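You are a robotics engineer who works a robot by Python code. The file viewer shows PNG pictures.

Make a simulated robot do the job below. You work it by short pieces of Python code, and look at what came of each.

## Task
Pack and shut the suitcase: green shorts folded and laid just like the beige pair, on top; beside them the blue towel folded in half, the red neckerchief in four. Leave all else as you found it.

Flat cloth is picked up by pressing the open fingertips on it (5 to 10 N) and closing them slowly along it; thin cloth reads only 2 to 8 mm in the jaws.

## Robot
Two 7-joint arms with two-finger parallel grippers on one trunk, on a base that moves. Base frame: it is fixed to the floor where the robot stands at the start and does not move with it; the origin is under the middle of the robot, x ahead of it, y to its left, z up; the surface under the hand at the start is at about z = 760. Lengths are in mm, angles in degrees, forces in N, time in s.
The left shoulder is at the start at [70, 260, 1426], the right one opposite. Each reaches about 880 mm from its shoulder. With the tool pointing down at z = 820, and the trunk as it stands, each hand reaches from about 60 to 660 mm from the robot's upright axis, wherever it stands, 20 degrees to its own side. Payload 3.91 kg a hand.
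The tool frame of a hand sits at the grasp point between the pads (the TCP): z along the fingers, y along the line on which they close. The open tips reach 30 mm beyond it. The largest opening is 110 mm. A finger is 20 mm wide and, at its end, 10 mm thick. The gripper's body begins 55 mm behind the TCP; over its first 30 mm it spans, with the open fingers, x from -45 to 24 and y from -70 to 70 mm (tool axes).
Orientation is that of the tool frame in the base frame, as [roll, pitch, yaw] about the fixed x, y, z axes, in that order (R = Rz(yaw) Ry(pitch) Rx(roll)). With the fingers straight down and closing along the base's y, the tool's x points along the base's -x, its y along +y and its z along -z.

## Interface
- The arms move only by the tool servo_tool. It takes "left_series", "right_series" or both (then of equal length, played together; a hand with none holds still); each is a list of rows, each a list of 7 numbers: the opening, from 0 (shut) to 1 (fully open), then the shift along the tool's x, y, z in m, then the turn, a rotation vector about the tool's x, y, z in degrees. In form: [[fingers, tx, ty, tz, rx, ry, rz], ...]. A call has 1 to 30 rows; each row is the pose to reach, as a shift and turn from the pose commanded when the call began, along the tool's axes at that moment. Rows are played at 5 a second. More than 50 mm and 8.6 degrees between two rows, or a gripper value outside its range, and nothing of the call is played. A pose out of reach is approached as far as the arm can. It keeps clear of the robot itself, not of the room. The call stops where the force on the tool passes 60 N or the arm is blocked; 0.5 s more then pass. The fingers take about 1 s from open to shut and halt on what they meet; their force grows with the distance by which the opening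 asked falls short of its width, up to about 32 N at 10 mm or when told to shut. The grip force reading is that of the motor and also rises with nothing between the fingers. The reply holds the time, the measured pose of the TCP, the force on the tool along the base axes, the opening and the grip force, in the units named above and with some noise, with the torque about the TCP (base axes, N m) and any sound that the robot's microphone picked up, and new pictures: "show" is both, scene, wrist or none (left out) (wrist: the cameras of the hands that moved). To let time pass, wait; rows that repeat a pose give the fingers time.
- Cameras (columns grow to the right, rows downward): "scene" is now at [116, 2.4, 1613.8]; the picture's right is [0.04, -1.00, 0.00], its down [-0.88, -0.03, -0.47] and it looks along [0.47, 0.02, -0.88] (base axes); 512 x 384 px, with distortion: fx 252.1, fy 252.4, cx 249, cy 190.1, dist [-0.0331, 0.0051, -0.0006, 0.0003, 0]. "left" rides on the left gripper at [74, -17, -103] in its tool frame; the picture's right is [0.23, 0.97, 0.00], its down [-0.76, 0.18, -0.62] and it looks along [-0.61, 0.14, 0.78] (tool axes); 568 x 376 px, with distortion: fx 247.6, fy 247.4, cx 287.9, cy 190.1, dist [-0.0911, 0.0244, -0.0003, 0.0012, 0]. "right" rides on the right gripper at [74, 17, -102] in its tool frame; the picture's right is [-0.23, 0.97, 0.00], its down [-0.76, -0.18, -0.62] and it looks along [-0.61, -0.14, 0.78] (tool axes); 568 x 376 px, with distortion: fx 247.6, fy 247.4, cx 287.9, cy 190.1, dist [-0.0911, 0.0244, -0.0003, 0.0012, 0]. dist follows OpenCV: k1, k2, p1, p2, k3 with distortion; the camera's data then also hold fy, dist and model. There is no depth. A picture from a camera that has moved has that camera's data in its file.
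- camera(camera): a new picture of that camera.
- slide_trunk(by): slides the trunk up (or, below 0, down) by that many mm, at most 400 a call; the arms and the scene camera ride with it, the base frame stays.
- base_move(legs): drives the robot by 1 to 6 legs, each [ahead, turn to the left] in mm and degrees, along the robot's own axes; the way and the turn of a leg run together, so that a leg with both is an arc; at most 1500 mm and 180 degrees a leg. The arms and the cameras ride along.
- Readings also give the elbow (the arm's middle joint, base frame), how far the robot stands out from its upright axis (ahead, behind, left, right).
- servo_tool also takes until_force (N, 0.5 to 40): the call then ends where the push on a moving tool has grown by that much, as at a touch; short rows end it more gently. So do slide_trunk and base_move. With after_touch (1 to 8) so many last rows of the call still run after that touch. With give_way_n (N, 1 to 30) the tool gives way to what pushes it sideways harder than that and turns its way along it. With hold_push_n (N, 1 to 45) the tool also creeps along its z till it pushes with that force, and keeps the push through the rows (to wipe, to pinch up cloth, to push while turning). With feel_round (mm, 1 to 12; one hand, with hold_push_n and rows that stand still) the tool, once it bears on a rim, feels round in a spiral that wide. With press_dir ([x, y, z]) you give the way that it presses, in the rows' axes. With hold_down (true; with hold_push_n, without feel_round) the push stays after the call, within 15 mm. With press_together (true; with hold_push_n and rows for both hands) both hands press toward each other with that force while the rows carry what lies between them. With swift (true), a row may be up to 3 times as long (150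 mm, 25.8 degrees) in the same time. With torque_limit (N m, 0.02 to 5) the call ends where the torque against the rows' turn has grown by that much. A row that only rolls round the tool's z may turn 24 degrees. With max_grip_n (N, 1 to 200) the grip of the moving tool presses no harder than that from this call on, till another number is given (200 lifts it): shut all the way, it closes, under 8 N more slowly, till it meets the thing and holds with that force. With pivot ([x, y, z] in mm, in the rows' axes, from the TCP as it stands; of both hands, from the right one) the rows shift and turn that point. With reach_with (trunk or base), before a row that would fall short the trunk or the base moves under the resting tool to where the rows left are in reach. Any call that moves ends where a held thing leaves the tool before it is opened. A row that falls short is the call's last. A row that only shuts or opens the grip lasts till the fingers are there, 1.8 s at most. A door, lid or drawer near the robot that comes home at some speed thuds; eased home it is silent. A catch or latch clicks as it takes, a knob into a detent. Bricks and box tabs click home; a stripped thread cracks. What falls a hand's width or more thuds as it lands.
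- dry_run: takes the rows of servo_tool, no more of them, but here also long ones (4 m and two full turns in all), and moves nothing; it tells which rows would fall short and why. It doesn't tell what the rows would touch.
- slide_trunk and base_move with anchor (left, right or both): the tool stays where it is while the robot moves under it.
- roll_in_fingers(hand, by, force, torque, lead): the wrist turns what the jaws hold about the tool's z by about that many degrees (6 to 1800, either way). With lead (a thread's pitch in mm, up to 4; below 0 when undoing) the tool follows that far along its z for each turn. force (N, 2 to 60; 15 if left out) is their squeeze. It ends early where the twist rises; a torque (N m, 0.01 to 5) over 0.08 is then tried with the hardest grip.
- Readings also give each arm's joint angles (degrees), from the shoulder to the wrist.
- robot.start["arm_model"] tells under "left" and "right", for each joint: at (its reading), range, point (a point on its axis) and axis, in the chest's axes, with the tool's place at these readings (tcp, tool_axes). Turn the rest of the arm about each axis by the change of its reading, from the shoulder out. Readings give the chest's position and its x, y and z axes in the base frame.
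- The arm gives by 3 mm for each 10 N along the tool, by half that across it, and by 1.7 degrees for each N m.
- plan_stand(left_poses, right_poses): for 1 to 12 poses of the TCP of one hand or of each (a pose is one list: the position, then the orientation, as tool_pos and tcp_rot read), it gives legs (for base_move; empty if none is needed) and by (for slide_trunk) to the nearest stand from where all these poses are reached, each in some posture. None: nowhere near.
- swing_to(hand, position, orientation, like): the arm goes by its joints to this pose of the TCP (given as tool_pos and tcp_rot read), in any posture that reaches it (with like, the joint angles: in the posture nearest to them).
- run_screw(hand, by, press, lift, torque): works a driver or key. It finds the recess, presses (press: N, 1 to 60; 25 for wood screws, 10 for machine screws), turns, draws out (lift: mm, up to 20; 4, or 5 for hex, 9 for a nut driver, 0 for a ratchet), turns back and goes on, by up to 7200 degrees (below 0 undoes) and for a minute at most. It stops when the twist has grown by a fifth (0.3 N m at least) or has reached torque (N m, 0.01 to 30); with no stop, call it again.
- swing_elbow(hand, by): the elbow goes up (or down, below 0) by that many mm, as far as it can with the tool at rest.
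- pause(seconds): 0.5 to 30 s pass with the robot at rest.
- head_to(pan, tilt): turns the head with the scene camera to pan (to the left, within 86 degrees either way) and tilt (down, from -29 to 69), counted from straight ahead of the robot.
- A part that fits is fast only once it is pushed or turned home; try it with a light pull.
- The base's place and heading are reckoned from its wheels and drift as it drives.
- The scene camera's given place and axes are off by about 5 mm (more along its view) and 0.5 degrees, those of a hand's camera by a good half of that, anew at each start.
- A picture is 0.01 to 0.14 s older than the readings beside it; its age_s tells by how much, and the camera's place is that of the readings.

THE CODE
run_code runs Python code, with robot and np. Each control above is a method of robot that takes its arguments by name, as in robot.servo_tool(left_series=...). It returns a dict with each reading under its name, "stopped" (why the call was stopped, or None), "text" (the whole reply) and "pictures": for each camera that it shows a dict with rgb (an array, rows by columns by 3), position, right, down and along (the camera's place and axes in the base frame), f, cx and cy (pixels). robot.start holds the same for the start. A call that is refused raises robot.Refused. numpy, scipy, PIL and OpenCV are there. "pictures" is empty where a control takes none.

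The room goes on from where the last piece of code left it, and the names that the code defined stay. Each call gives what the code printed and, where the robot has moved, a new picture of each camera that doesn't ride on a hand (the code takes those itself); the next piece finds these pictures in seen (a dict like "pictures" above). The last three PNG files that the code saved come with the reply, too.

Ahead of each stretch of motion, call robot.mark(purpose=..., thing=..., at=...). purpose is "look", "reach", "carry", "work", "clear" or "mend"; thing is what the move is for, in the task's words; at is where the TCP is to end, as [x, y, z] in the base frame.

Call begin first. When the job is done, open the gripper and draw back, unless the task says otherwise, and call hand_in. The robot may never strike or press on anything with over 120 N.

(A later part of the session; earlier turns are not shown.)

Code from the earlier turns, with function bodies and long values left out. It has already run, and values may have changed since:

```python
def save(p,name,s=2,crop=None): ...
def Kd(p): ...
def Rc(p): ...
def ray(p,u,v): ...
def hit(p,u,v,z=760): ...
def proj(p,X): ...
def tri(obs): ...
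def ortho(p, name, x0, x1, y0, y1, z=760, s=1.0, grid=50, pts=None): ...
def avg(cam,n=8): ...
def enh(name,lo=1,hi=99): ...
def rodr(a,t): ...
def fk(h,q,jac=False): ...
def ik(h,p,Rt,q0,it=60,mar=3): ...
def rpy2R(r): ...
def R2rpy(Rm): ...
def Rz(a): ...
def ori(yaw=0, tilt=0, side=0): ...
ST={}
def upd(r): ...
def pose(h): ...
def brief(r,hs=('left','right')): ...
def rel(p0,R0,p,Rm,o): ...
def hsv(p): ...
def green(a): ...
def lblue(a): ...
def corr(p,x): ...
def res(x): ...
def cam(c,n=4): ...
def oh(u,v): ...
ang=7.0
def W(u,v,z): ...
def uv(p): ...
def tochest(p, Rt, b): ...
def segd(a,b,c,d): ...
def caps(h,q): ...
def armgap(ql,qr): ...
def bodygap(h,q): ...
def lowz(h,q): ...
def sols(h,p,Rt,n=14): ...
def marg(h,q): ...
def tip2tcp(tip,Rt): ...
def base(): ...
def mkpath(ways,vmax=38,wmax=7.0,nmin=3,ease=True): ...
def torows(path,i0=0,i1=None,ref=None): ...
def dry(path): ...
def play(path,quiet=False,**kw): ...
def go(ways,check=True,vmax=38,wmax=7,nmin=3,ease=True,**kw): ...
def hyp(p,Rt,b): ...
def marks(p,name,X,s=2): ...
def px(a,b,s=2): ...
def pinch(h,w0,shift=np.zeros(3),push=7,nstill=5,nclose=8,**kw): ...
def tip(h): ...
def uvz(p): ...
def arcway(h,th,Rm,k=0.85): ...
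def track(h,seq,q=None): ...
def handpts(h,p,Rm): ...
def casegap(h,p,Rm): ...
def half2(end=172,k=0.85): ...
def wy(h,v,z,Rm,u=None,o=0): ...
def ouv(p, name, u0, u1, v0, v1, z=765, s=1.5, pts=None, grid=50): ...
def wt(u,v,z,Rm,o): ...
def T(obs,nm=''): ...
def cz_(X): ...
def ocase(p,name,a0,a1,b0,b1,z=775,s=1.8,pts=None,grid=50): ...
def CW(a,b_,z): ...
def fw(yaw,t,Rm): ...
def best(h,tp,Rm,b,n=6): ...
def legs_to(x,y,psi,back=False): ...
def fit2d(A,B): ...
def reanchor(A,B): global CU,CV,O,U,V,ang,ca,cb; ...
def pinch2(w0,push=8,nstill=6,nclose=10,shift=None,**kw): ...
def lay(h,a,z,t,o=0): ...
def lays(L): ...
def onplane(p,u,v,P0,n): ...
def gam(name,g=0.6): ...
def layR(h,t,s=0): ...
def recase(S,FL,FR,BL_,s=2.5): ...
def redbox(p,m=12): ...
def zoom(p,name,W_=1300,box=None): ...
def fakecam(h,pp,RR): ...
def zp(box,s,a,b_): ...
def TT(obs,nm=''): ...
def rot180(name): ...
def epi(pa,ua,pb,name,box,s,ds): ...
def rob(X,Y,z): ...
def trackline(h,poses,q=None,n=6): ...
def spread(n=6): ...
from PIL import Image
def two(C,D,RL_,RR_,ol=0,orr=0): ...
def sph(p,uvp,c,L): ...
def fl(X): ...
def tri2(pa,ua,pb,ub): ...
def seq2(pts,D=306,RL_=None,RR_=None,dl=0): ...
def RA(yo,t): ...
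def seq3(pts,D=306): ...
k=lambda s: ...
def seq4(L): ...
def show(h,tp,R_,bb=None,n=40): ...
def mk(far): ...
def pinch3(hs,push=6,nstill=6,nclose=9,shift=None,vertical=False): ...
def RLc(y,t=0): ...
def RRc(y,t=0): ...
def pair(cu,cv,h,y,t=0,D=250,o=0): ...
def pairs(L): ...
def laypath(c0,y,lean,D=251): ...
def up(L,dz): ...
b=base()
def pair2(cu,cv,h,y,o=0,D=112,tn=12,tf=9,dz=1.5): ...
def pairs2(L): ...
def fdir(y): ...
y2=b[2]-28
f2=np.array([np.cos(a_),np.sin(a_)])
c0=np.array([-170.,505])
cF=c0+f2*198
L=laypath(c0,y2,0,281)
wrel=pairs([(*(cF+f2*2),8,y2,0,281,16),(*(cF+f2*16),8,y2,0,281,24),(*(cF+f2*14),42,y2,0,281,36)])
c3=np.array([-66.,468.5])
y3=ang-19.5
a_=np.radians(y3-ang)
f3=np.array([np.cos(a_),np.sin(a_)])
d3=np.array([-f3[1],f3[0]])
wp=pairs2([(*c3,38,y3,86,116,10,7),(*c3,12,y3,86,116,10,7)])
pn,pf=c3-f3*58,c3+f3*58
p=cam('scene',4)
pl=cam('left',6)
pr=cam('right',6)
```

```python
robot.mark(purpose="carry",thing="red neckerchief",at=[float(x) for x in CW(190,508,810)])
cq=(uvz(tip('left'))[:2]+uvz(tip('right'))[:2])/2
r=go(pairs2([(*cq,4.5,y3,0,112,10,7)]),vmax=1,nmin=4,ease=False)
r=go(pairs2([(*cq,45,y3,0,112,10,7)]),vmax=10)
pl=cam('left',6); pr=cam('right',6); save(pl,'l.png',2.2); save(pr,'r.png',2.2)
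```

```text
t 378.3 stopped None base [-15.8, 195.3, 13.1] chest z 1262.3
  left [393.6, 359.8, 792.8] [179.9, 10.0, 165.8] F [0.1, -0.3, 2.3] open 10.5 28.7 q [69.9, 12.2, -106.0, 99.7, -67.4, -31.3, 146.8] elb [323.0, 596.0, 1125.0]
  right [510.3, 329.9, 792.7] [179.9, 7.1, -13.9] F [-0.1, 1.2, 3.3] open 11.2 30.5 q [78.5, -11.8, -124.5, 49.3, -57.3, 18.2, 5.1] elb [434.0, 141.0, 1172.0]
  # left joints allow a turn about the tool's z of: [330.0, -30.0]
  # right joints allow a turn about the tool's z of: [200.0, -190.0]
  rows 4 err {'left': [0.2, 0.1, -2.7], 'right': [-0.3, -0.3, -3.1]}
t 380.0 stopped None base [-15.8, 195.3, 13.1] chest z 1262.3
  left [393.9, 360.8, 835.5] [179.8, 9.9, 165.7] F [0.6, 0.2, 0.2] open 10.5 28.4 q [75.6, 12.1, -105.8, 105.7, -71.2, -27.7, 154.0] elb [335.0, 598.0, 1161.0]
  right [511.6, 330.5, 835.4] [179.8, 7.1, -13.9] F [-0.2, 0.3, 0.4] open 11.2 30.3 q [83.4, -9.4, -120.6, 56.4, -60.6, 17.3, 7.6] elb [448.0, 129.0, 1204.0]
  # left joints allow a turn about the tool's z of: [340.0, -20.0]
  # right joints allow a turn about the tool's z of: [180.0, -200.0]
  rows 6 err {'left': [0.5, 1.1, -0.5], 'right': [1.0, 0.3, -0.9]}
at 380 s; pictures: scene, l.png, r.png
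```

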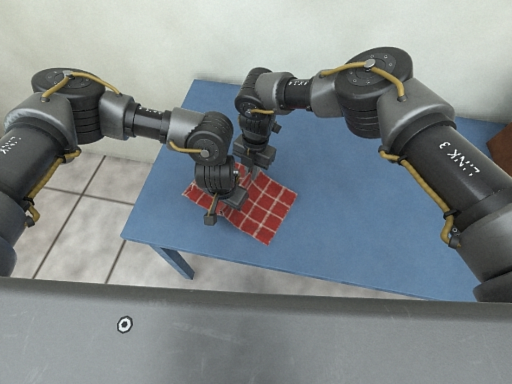

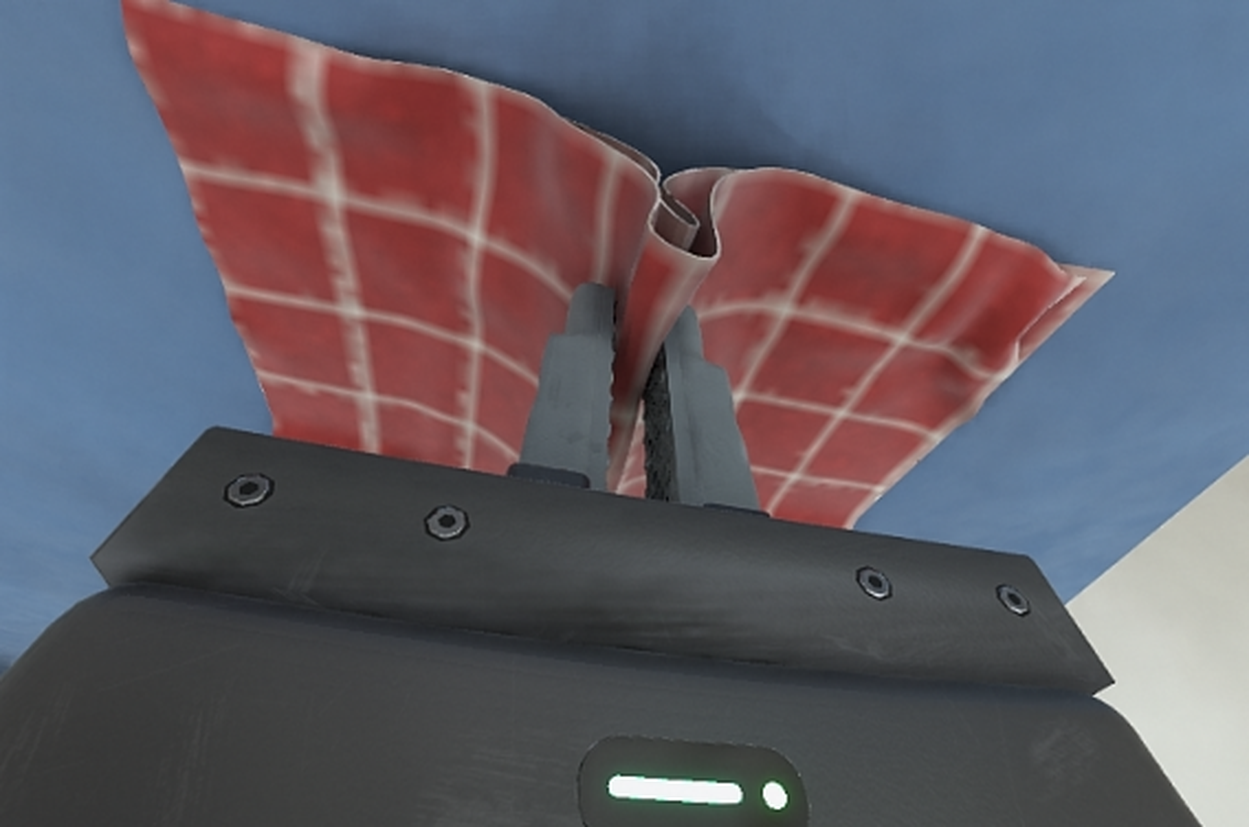

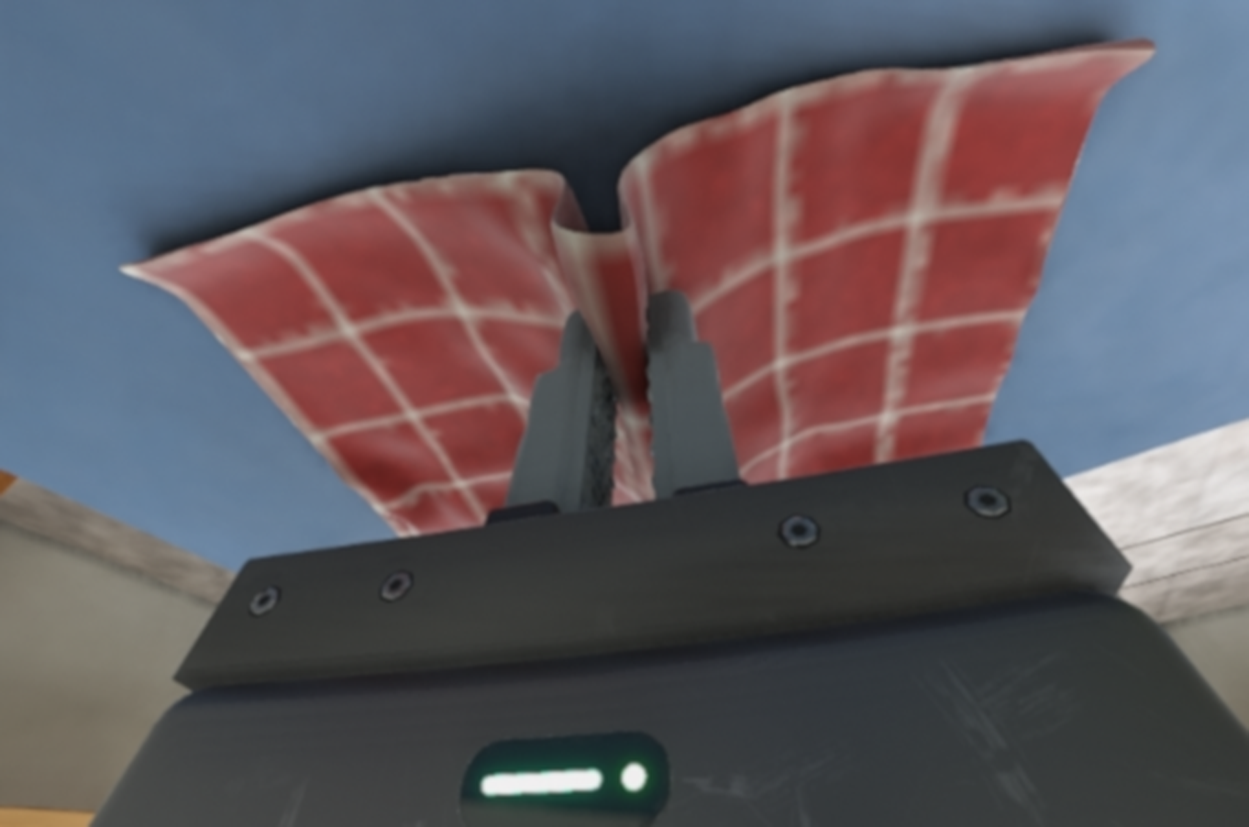

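```python
cc=uv(rob(470,0,0))
wl=pairs2([(*cq,110,y3,0,112,10,7),(*cq,185,y3-8,0,112,10,8),(*(cq*.6+cc*.4),250,y3-30,0,112,9,9),(*cc,305,b[2]-90,0,112,9,9)])
r=go(wl,vmax=22,wmax=6)
p=cam('scene',6); save(p,'s.png',2.5)
pl=cam('left',4); pr=cam('right',4); save(pl,'l.png',2); save(pr,'r.png',2)
```

```text
t 384.1 stopped None base [-15.8, 195.3, 13.1] chest z 1263.2
  left [428.6, 359.5, 1096.5] [-179.8, 9.1, 103.1] F [0.4, -3.6, -0.5] open 8.8 23.2 q [111.8, 15.3, -101.8, 109.7, -67.8, 17.2, 96.9] elb [317.0, 614.0, 1396.0]
  right [455.5, 242.1, 1096.4] [-179.8, 9.4, -77.0] F [-0.6, 3.8, 0.5] open 8.3 20.7 q [110.1, 16.8, -99.1, 110.7, -70.4, 15.7, 96.9] elb [472.0, -38.0, 1386.0]
  # left joints allow a turn about the tool's z of: [280.0, -70.0]
  # right joints allow a turn about the tool's z of: [70.0, -280.0]
  rows 19 err {'left': [0.4, -1.5, 0.4], 'right': [-0.2, -0.7, 0.3]}
at 386 s; pictures: scene, s.png, l.png, r.png
```

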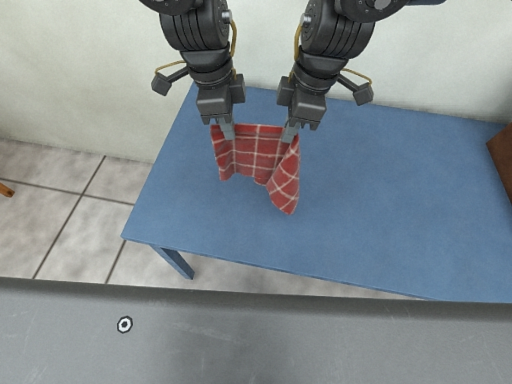

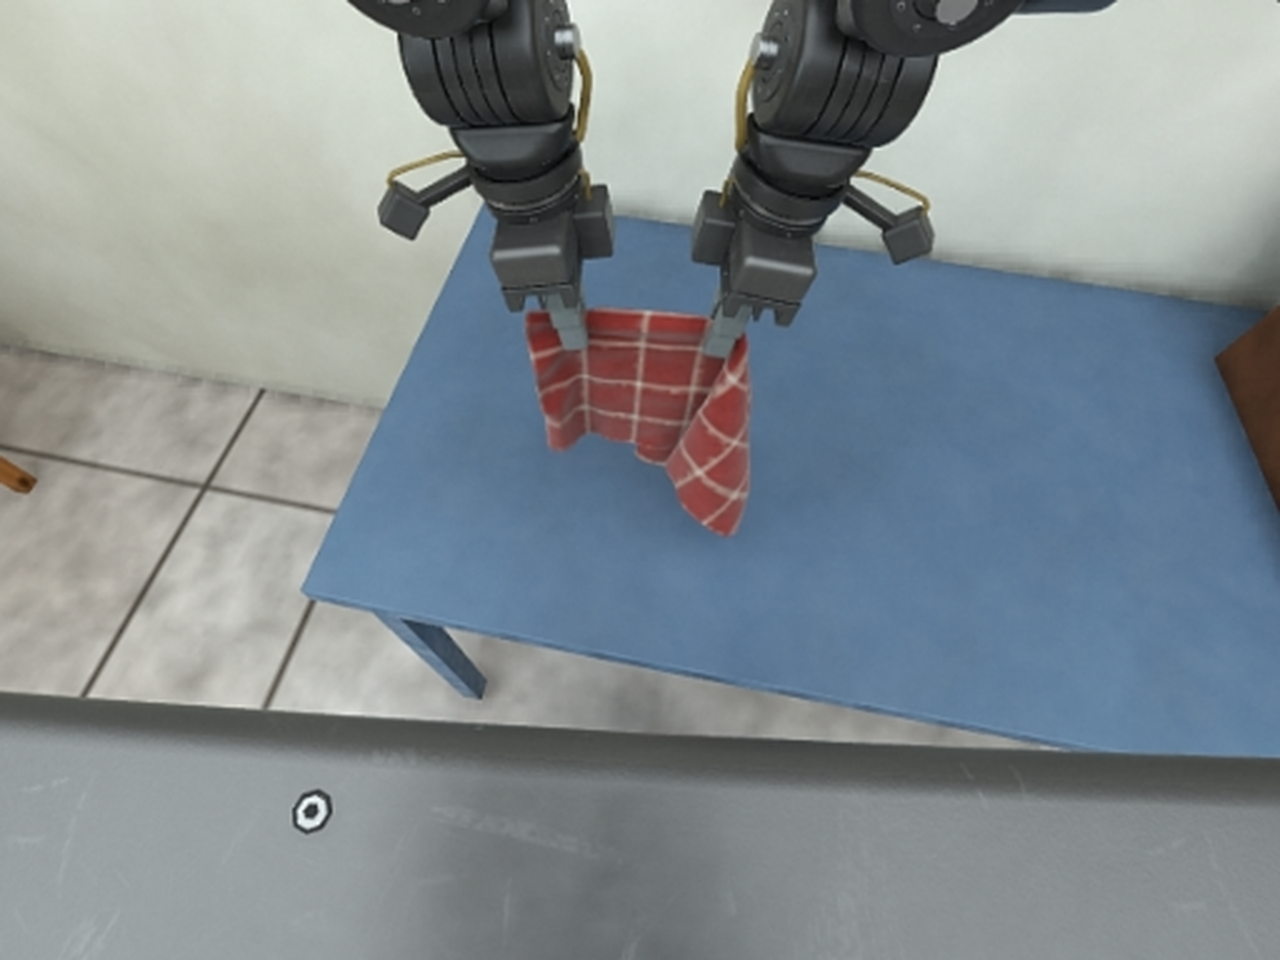

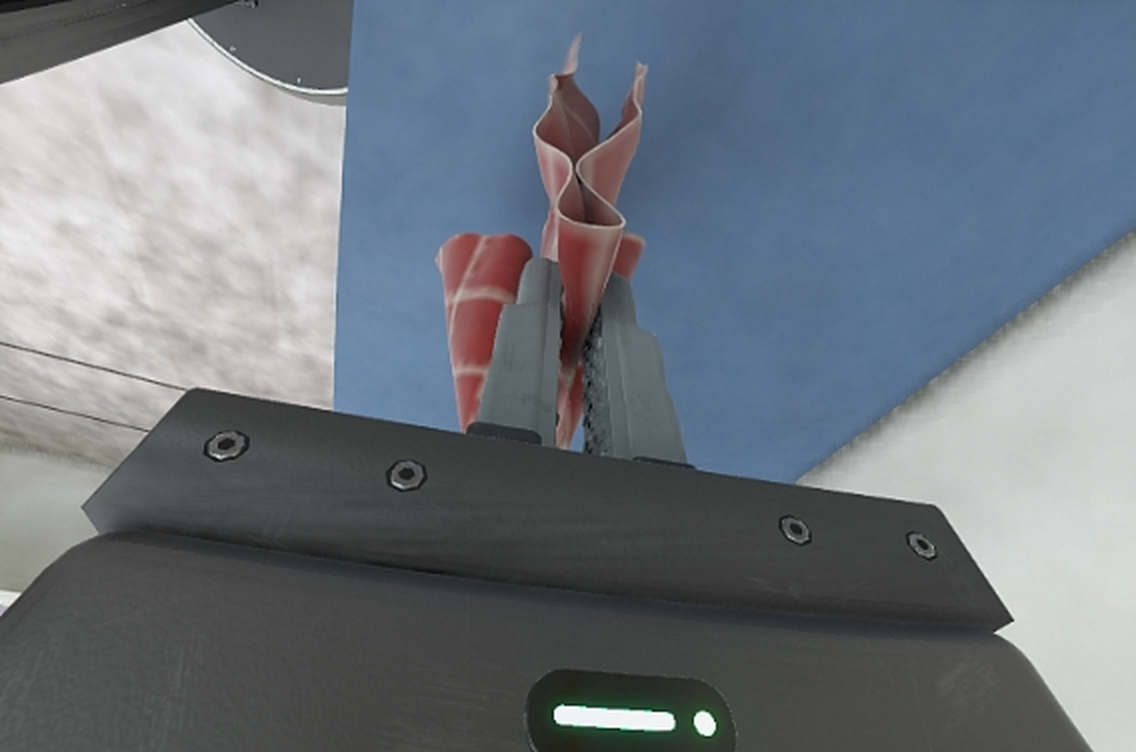

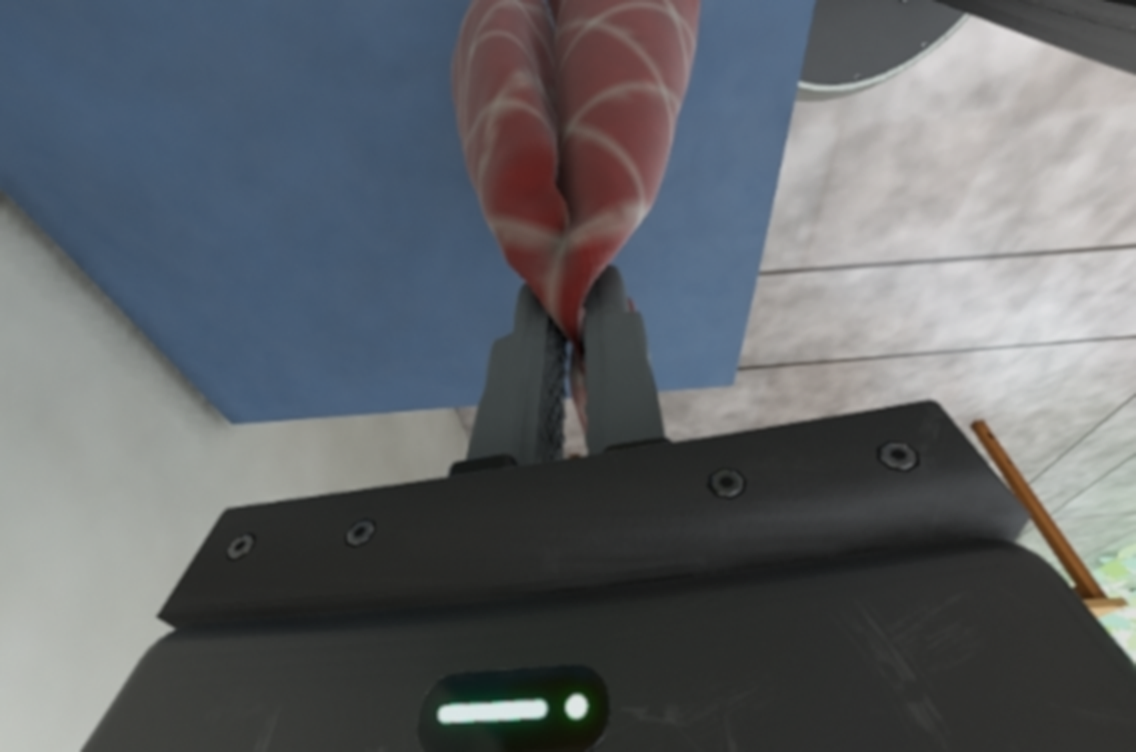

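```python
p=cam('scene',10); pl=cam('left',6); pr=cam('right',6)
im=Image.fromarray(p['rgb'].astype(np.uint8)).crop((200,110,315,222)).resize((1150,1120),Image.BICUBIC); im.save('z.png')
im=Image.fromarray(pl['rgb'].astype(np.uint8)).crop((200,0,370,240)).resize((765,1080),Image.BICUBIC); im.save('l.png')
im=Image.fromarray(pr['rgb'].astype(np.uint8)).crop((200,0,370,240)).resize((765,1080),Image.BICUBIC); im.save('r.png')
print(proj(p,tip('left')),proj(p,tip('right')),proj(p,tip('right')-[0,0,160]),proj(p,tip('left')-[0,0,160]))
print(proj(pr,tip('right')-[0,0,160]),proj(pl,tip('right')-[0,0,160]))
```

```text
[[230.18834086 133.80399138]] [[285.23820114 136.34288783]] [[276.86748967 179.04595313]] [[233.60995136 176.93626975]]
[[284.72906124  57.70827055]] [[273.77854228 139.29696558]]
at 386 s; pictures: z.png, l.png, r.png
```

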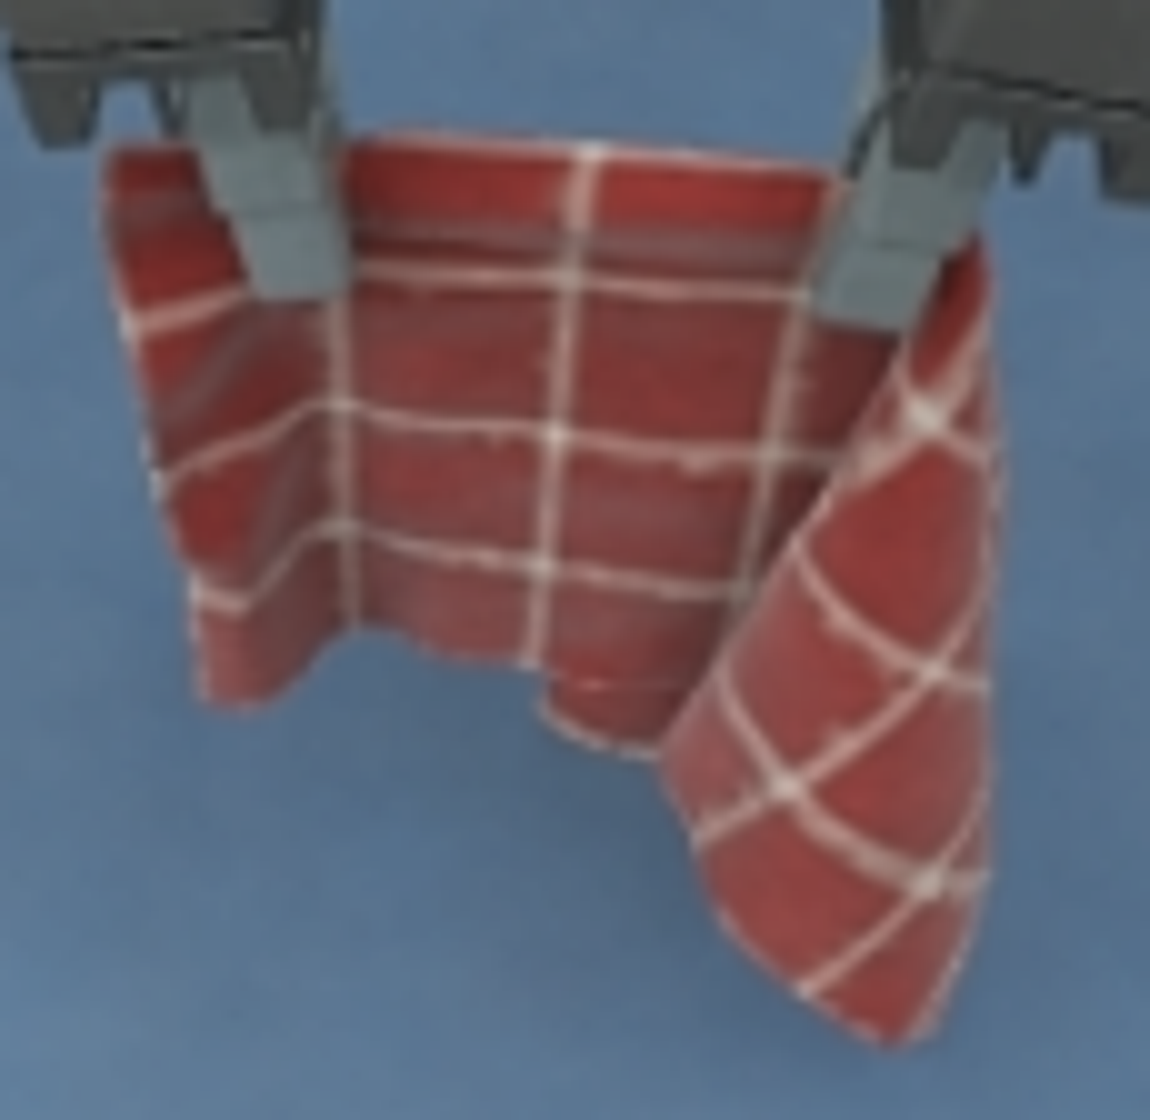

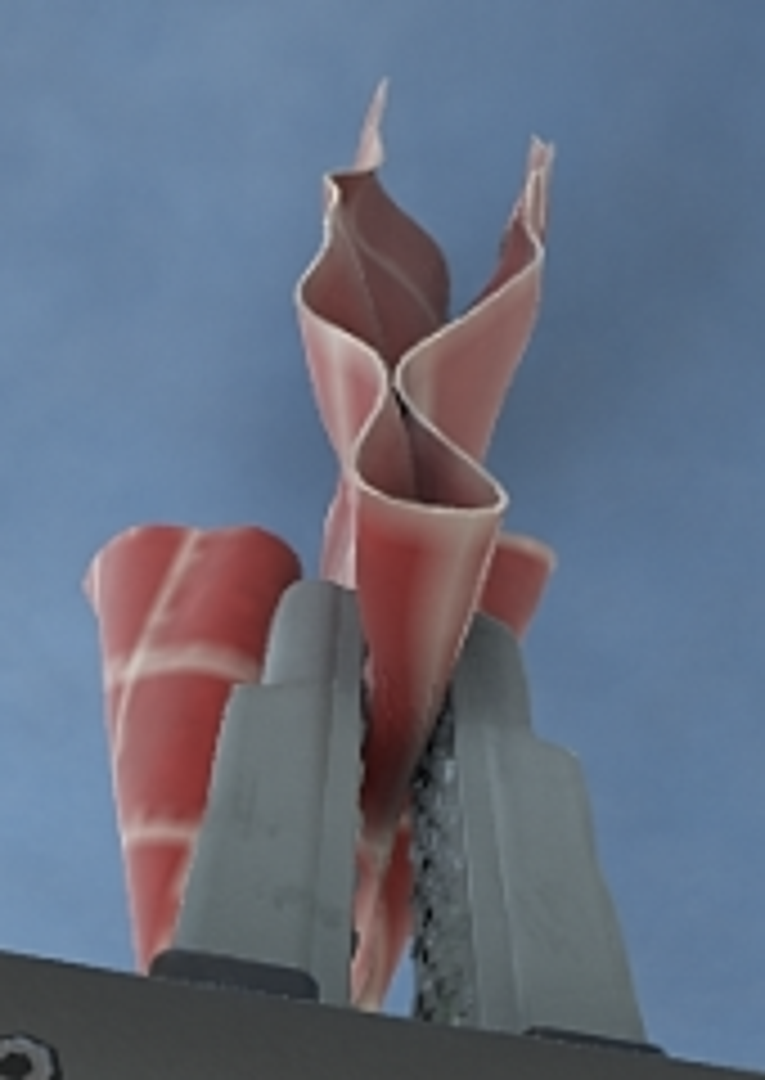

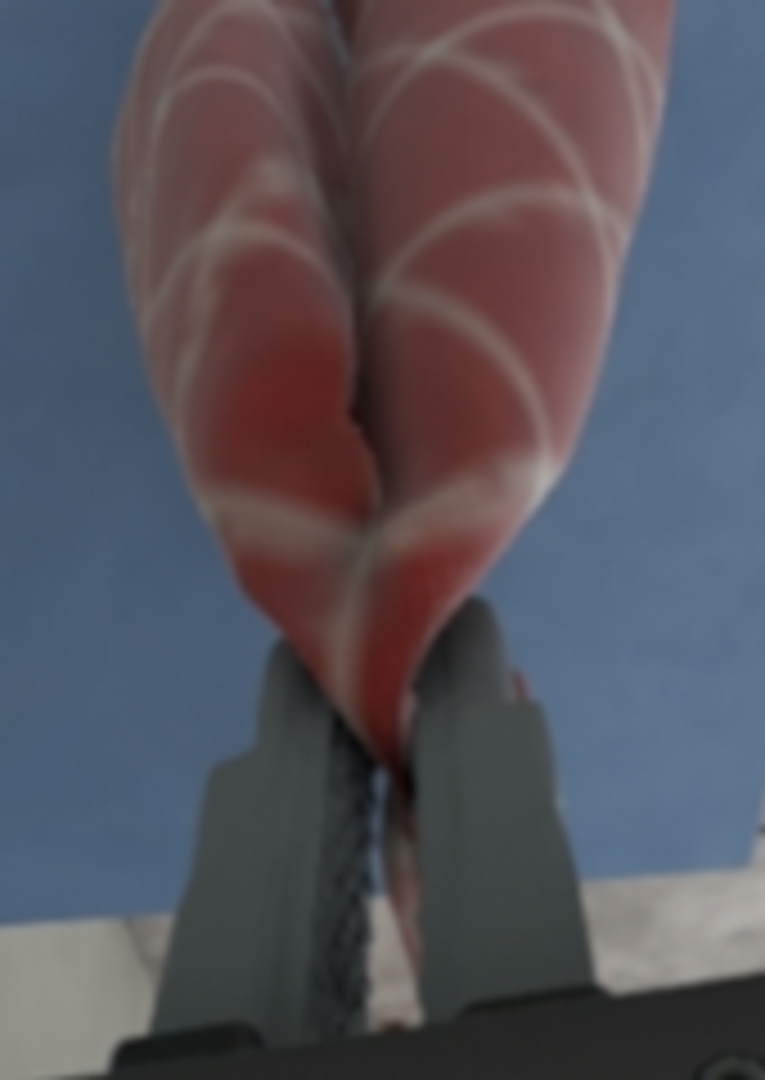

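```python
X_,e=tri2(p,(288.5,214.0),pl,(200+190/4.5,528/4.5)); print(uvz(X_),e)
print(uvz(tip('left')),uvz(tip('right')))
yp=ang-90
Ld1=[(-70,330,305,yp,0,108,9,9),(-65,290,275,yp,0,108,9,9),(-65,350,225,yp,0,108,9,9),(-62,440,180,yp,0,108,9,9),(-60,540,140,yp,0,108,9,9),(-60,590,125,yp,0,108,9,9)]
print(dry(mkpath(pairs2(Ld1),24,7)))
```

```text
[-121.7  323.5  811.5] 5.742147945883668
[ -87.9  480.2 1066.9] [ -73.1  370.4 1066.8]
every row is in reach
at 386 s; pictures: scene
```

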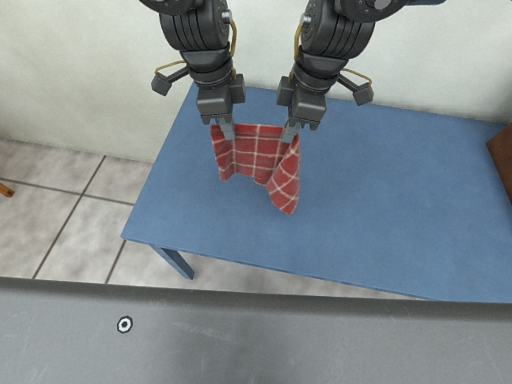

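```python
Ld1=[(-62,345,300,yp,0,108,9,9),(-55,295,262,yp,0,108,9,9),(-55,355,218,yp,0,108,9,9),(-55,440,175,yp,0,108,9,9),(-55,530,135,yp,0,108,9,9),(-55,585,118,yp,0,108,9,9)]
w=pairs2(Ld1)
robot.mark(purpose="mend",thing="red neckerchief",at=[float(x) for x in w['right'][-1][0]])
r=go(w,vmax=24)
p=cam('scene',6); save(p,'s.png',2.5)
ouv(p,'o.png',-260,160,200,760,765,1.9)
pl=cam('left',4); pr=cam('right',4); save(pr,'r.png',2)
```

```text
t 390.8 stopped None base [-15.8, 195.3, 13.1] chest z 1262.5
  left [446.0, 522.5, 908.1] [179.8, 8.9, 95.5] F [0.1, -3.4, -0.2] open 8.2 21.7 q [96.2, 29.7, -121.3, 98.4, -53.6, 5.6, 60.3] elb [289.0, 704.0, 1283.0]
  right [457.3, 403.6, 907.4] [179.8, 8.9, -84.9] F [-0.4, 3.5, 0.5] open 8.2 20.6 q [89.7, -10.9, -111.4, 73.0, -60.4, 5.5, 94.0] elb [447.0, 140.0, 1250.0]
  # left joints allow a turn about the tool's z of: [240.0, -120.0]
  # right joints allow a turn about the tool's z of: [90.0, -290.0]
  rows 24 err {'left': [-1.1, 1.8, -1.0], 'right': [-0.8, -0.2, -1.7]}
at 391 s; pictures: scene, s.png, o.png, r.png
```

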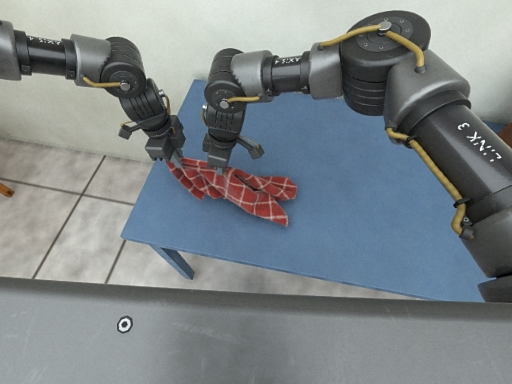

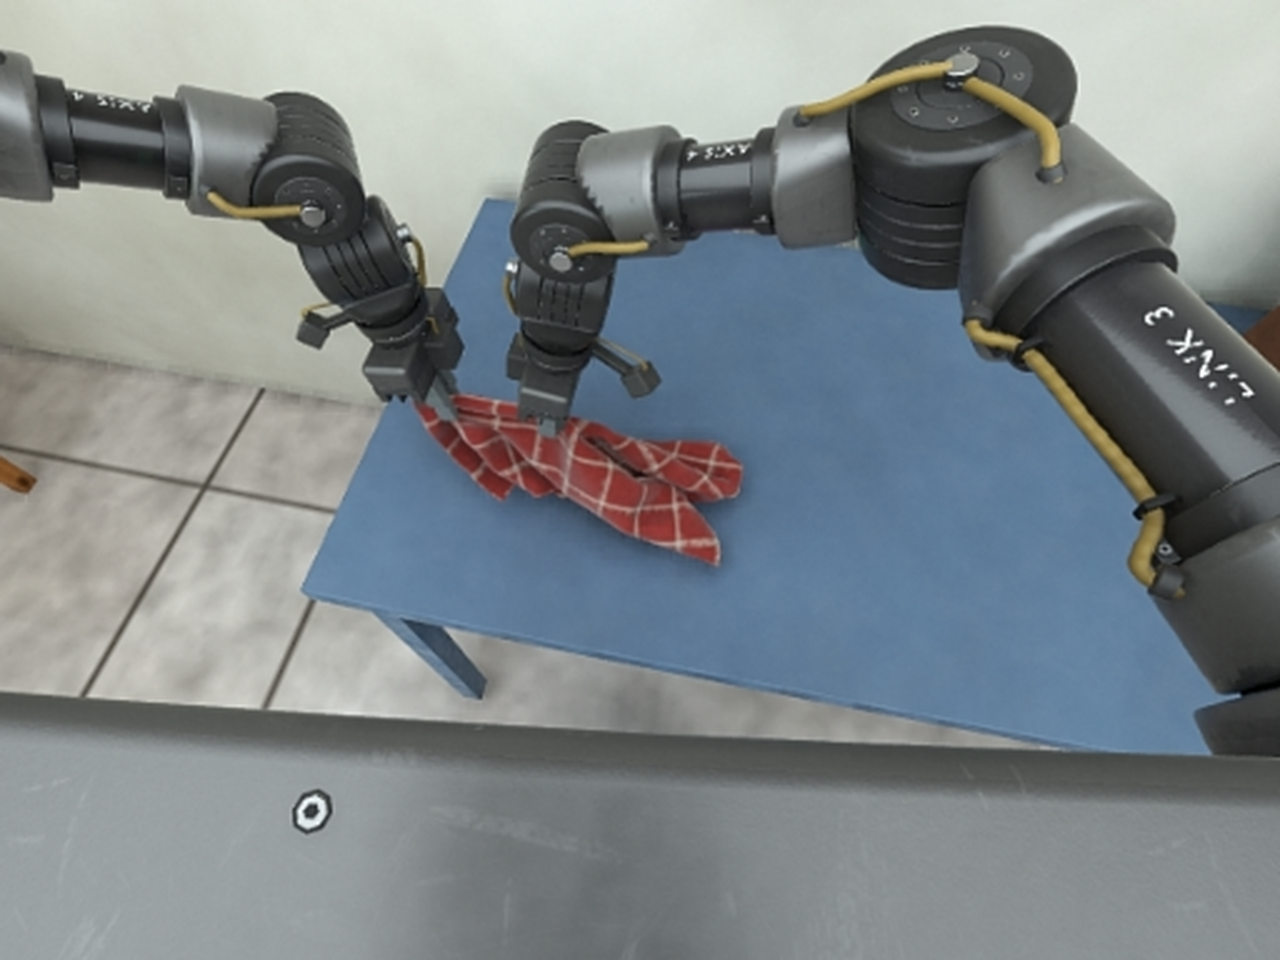

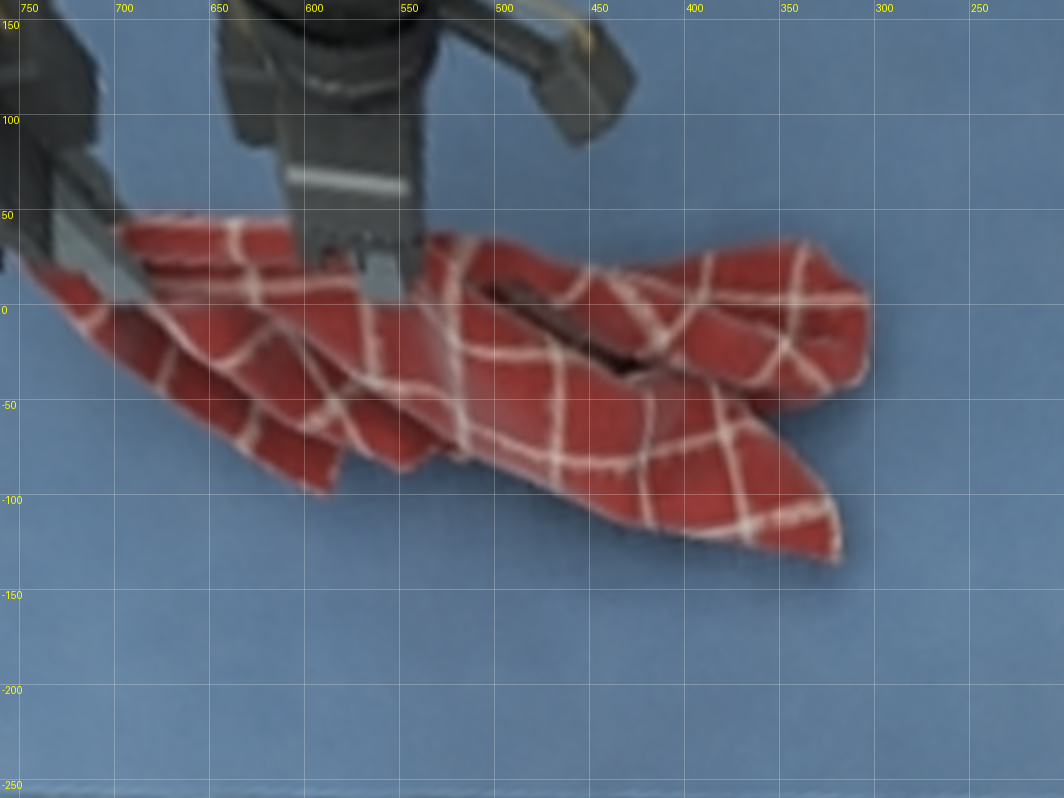

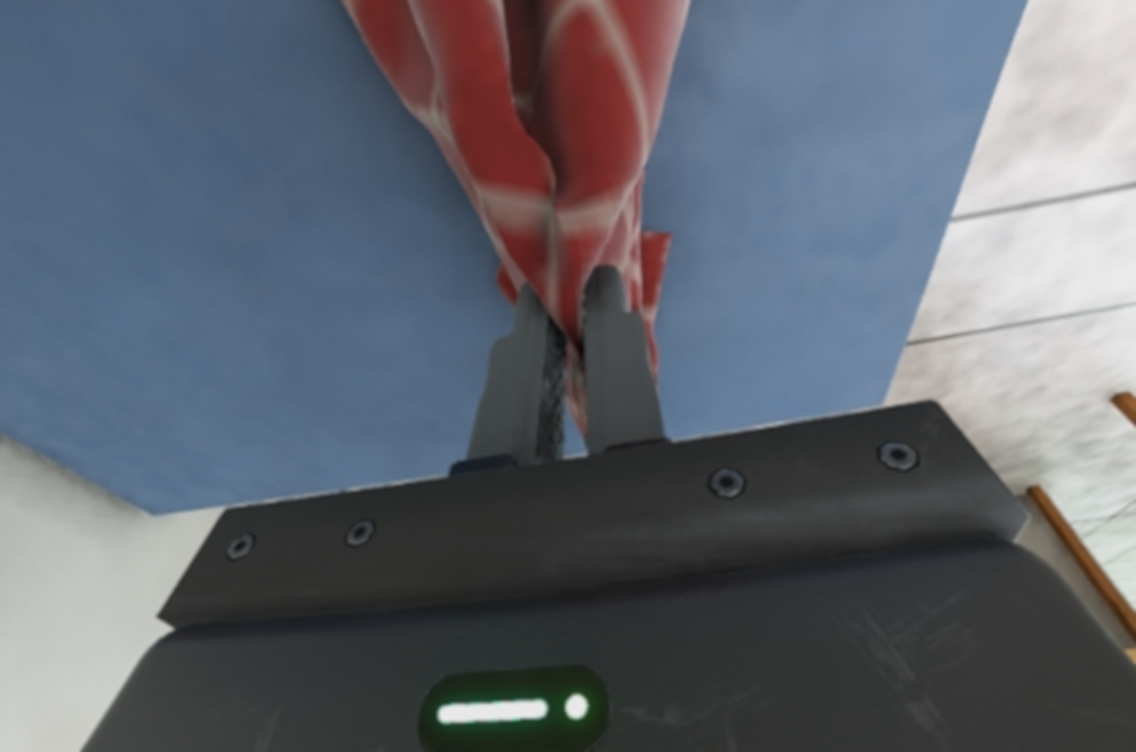

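```python
q0=np.array(ST['right_joint angles'],float)
pp,RR_=pose('right'); pc,Rc=tochest(pp,RR_,base())
out=ik('right',pc,Rc,q0); print(out)
print(track('right',[(pp,RR_,base()),(pp+[0,-30,0],RR_,base())]))
def bpose(u,v,psi,z):
    X=W(u,v,0); return (X[0],X[1],ang+psi,z)
def feas(h,poses,bb,seeds):
    bestm=-99;bq=None
    for q in seeds:
        q=np.array(q,float); ms=[];qs=[]
        for (tp,R_) in poses:
            pc,Rc=tochest(tip2tcp(tp,R_),R_,bb)
            q,e=ik(h,pc,Rc,q,80,3)[:2]
            ee=np.max(np.abs(e)) if np.ndim(e) else e
            ms.append(ee); qs.append(np.round(q))
        if -max(ms)>bestm: bestm=-max(ms);bq=qs
    return round(float(-bestm),1),bq
```

```text
(array([  89.68876905,  -11.37048045, -111.60129897,   71.99867966,
        -60.38437246,    5.95226264,   93.4961846 ]), 0.04818393759376252)
[(array([  89.68876905,  -11.37048045, -111.60129897,   71.99867966,
        -60.38437246,    5.95226264,   93.4961846 ]), 0.04818393759376252), (array([  89.97648327,   -6.43430165, -111.04443712,   79.39519557,
        -60.38379196,    3.22638059,   95.04748316]), 0.01413424595448346)]
at 391 s; pictures: none, as the robot has not moved
```

```python
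sL=[[75,0,-120,70,-55,0,-20],[80,20,-115,100,-60,-20,0],[60,5,-110,100,-68,-60,0]]
sR=[[75,0,-120,70,-55,0,0],[70,0,-120,100,-65,-30,30],[30,40,-90,110,20,-30,-30]]
def edgeR(h,phi,splay=6):
    # fingers point along +U, phi below level; closing in the upright plane; cameras outward
    R0=ori(ang-90,splay) if h=='left' else ori(ang+90,splay)
    return fw(ang,90-phi,R0)
print(np.round(edgeR('left',20),2),np.round(edgeR('right',20),2))
res=[]
for psi in (7.8,-10,-25,-40):
  bb=bpose(-546,363,psi,1262)
  for vs in (450,400,350,300,250,200,150):
    row=[]
    for sg in (1,):
        PLs=[(W(50,vs+s,760+h_),ori(ang+180,-10)) for s,h_ in ((-100,185),(0,110),(100,8),(100,185),(-100,8))]
        PRs=[(W(-262,vs+s,760+h_),ori(ang+180,0)) for s,h_ in ((-100,185),(0,110),(100,8),(100,185),(-100,8))]
        el=[feas('left',[x],bb,sL)[0] for x in PLs]; er=[feas('right',[x],bb,sR)[0] for x in PRs]
    gl_=feas('left',[(W(-268,vs+62,760),edgeR('left',25))],bb,sL); gr_=feas('right',[(W(-268,vs-62,760),edgeR('right',25))],bb,sR)
    print(psi,vs,'L',el,'R',er,'grip',gl_[0],gr_[0])
```

```text
[[ 0.01  0.34  0.94]
 [ 1.    0.03 -0.02]
 [-0.04  0.94 -0.34]] [[ 0.19 -0.34  0.92]
 [-0.98 -0.03  0.19]
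 [-0.04 -0.94 -0.34]]
7.8 450 L [0.0, 0.0, 0.0, 0.1, 0.3] R [0.0, 0.0, 14.3, 22.4, 0.0] grip 0.0 0.1
7.8 400 L [19.6, 0.1, 0.1, 0.0, 34.5] R [15.1, 0.0, 0.0, 0.0, 0.0] grip 0.0 0.1
7.8 350 L [47.7, 0.1, 0.0, 0.0, 72.9] R [38.5, 0.0, 0.0, 0.0, 0.0] grip 0.4 0.1
7.8 300 L [79.8, 21.8, 0.1, 0.0, 99.0] R [56.7, 0.0, 0.0, 0.0, 0.0] grip 21.9 0.0
7.8 250 L [99.0, 53.2, 0.3, 0.0, 99.0] R [68.0, 11.7, 0.0, 0.0, 0.0] grip 12.1 0.0
7.8 200 L [99.0, 82.3, 34.5, 19.6, 99.0] R [70.6, 28.3, 0.0, 15.1, 0.0] grip 10.1 0.0
7.8 150 L [99.0, 99.0, 72.9, 47.7, 99.0] R [64.5, 38.2, 0.0, 38.5, 0.0] grip 39.5 0.0
-10 450 L [0.1, 0.4, 0.0, 0.0, 0.0] R [0.0, 25.9, 63.5, 85.6, 0.0] grip 75.6 0.0
-10 400 L [0.2, 0.0, 0.0, 0.0, 0.0] R [0.0, 1.9, 39.0, 55.9, 0.3] grip 70.8 0.2
-10 350 L [0.0, 0.0, 0.0, 0.0, 0.1] R [0.0, 0.1, 15.6, 28.0, 0.0] grip 64.8 0.0
-10 300 L [0.0, 0.0, 0.0, 0.0, 0.1] R [0.5, 0.0, 0.1, 2.0, 0.0] grip 57.6 0.0
-10 250 L [21.7, 0.1, 0.0, 0.1, 30.3] R [10.1, 0.0, 0.0, 0.0, 0.0] grip 48.7 0.0
-10 200 L [53.2, 0.0, 0.0, 0.2, 75.3] R [14.7, 0.0, 0.3, 0.0, 0.0] grip 37.6 0.0
-10 150 L [80.3, 35.0, 0.1, 0.0, 97.8] R [12.7, 0.0, 0.0, 0.0, 0.0] grip 22.1 0.0
-25 450 L [0.0, 0.0, 0.0, 0.3, 0.0] R [15.7, 67.8, 99.0, 99.0, 4.8] grip 99.0 0.2
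-25 400 L [0.0, 0.0, 0.0, 0.0, 0.0] R [0.0, 40.8, 74.9, 99.0, 0.0] grip 98.4 0.0
-25 350 L [0.0, 0.0, 0.0, 0.1, 0.0] R [0.0, 14.5, 50.9, 74.6, 0.0] grip 92.3 0.0
-25 300 L [0.0, 0.0, 0.0, 0.0, 0.0] R [0.0, 0.0, 27.9, 44.6, 0.1] grip 86.7 0.0
-25 250 L [0.0, 0.0, 0.0, 0.0, 0.1] R [0.0, 0.0, 4.8, 15.7, 0.0] grip 80.9 0.0
-25 200 L [0.1, 0.0, 0.0, 0.0, 7.2] R [0.0, 0.0, 0.0, 0.0, 0.0] grip 68.6 0.0
-25 150 L [30.3, 0.0, 0.0, 0.0, 22.5] R [0.0, 0.0, 0.0, 0.0, 0.0] grip 54.9 0.0
-40 450 L [0.0, 0.0, 0.1, 0.2, 0.0] R [59.4, 99.0, 90.3, 99.0, 38.9] grip 99.0 0.0
-40 400 L [0.0, 0.0, 0.0, 0.0, 0.0] R [29.7, 80.7, 63.4, 99.0, 16.6] grip 99.0 0.0
-40 350 L [0.0, 0.0, 0.0, 0.0, 0.0] R [1.2, 54.0, 80.3, 99.0, 0.0] grip 99.0 0.0
-40 300 L [0.0, 0.0, 0.0, 0.0, 0.0] R [0.0, 27.4, 60.0, 89.8, 0.0] grip 99.0 0.0
-40 250 L [0.0, 0.0, 0.0, 0.0, 0.1] R [0.0, 1.3, 38.9, 59.4, 0.0] grip 99.0 0.0
-40 200 L [0.0, 0.0, 0.0, 0.0, 0.1] R [0.0, 0.0, 16.6, 29.7, 0.0] grip 98.4 0.0
-40 150 L [0.1, 0.0, 0.0, 0.0, 0.0] R [0.0, 0.0, 0.0, 1.2, 0.0] grip 84.7 0.0
at 391 s; pictures: none, as the robot has not moved
```

```python
tr=uvz(tip('right')); Rn_=pose('right')[1]
w={'right':[wt(tr[0],tr[1],tr[2],Rn_,36),wt(tr[0],tr[1]-20,tr[2]+38,ori(ang+100,5),44),wt(-55,440,910,ori(ang+170,0),44),wt(-55,375,870,ori(ang+230,0),44),wt(-52,372,850,ori(ang+270,0),44)]}
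robot.mark(purpose="mend",thing="red neckerchief",at=[float(x) for x in w['right'][-1][0]])
r=go(w,vmax=18,wmax=8.4)
p=cam('scene',6); save(p,'s.png',2.5)
pr=cam('right',8); save(pr,'r.png',2.2)
ouv(pr,'o.png',-170,70,260,520,768,4,None,20)
```

```text
NOT MOVED: right hand would fall short: row 28 (row 28: joint 5, 7 at its end (1 is at the shoulder); short by 2.0 mm and 95.0 degrees; another posture of the arm reaches the last pose; with reach_with the robot looks for a place from which the rows are in reach)
Traceback (most recent call last):
  File "code129", line 5, in <module>
    p=cam('scene',6); save(p,'s.png',2.5)
  File "code7", line 20, in cam
    def cam(c,n=4): return corr(avg(c,n),CAL[c])
                           ~~~~^^^^^^^^^^^^^^^^^
  File "code7", line 3, in corr
    q=dict(p);Rm=Rc(p);Rn=Rot.from_rotvec(x[3:6],degrees=True).as_matrix().T@Rm
                 ~~^^^
TypeError: 'numpy.ndarray' object is not callable
at 391 s; pictures: scene
```

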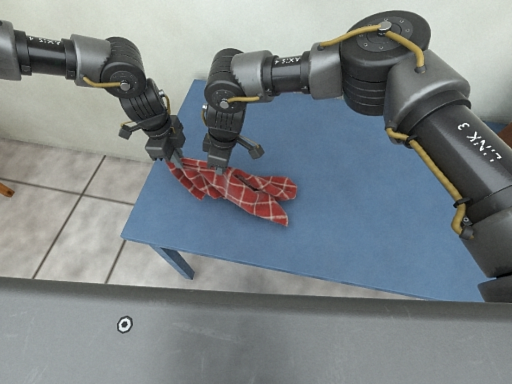

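```python
def Rc(p): return np.array([p['right'],p['down'],p['along']],float)
p=cam('scene',2); print(proj(p,tip('left')),proj(p,tip('right')))
wA={'right':w['right'][:3]}; wB={'right':w['right'][3:]}
r=go(wA,vmax=18,wmax=8.4)
if r: r=go(wB,vmax=18,wmax=8.4)
p=cam('scene',6); save(p,'s.png',2.5)
pr=cam('right',8); save(pr,'r.png',2.2)
ouv(pr,'o.png',-170,70,260,520,768,4,None,20)
```

```text
[[180.09577571 163.55056703]] [[218.59192363 169.9199724 ]]
t 393.8 stopped None base [-15.8, 195.4, 13.1] chest z 1263.2
  right [466.7, 316.6, 940.8] [-179.9, 0.2, -4.7] F [0.1, 0.3, 0.2] open 44.7 0.1 q [103.3, -6.8, -124.6, 89.1, -53.8, 13.8, 24.3] elb [454.0, 112.0, 1332.0]
  # right joints allow a turn about the tool's z of: [160.0, -210.0]
  rows 14 err {'right': [0.6, -1.3, 0.8]}
t 397.3 stopped None base [-15.8, 195.4, 13.1] chest z 1265.3
  right [475.9, 250.6, 880.7] [180.0, 0.3, 95.2] F [-0.4, 0.4, 0.6] open 44.7 0.0 q [97.0, 0.6, -129.1, 93.8, -50.9, 4.6, -79.6] elb [476.0, 66.0, 1292.0]
  # right joints allow a turn about the tool's z of: [260.0, -100.0]
  rows 15 err {'right': [0.5, 0.2, 0.7]}
at 397 s; pictures: scene, s.png, r.png, o.png
```

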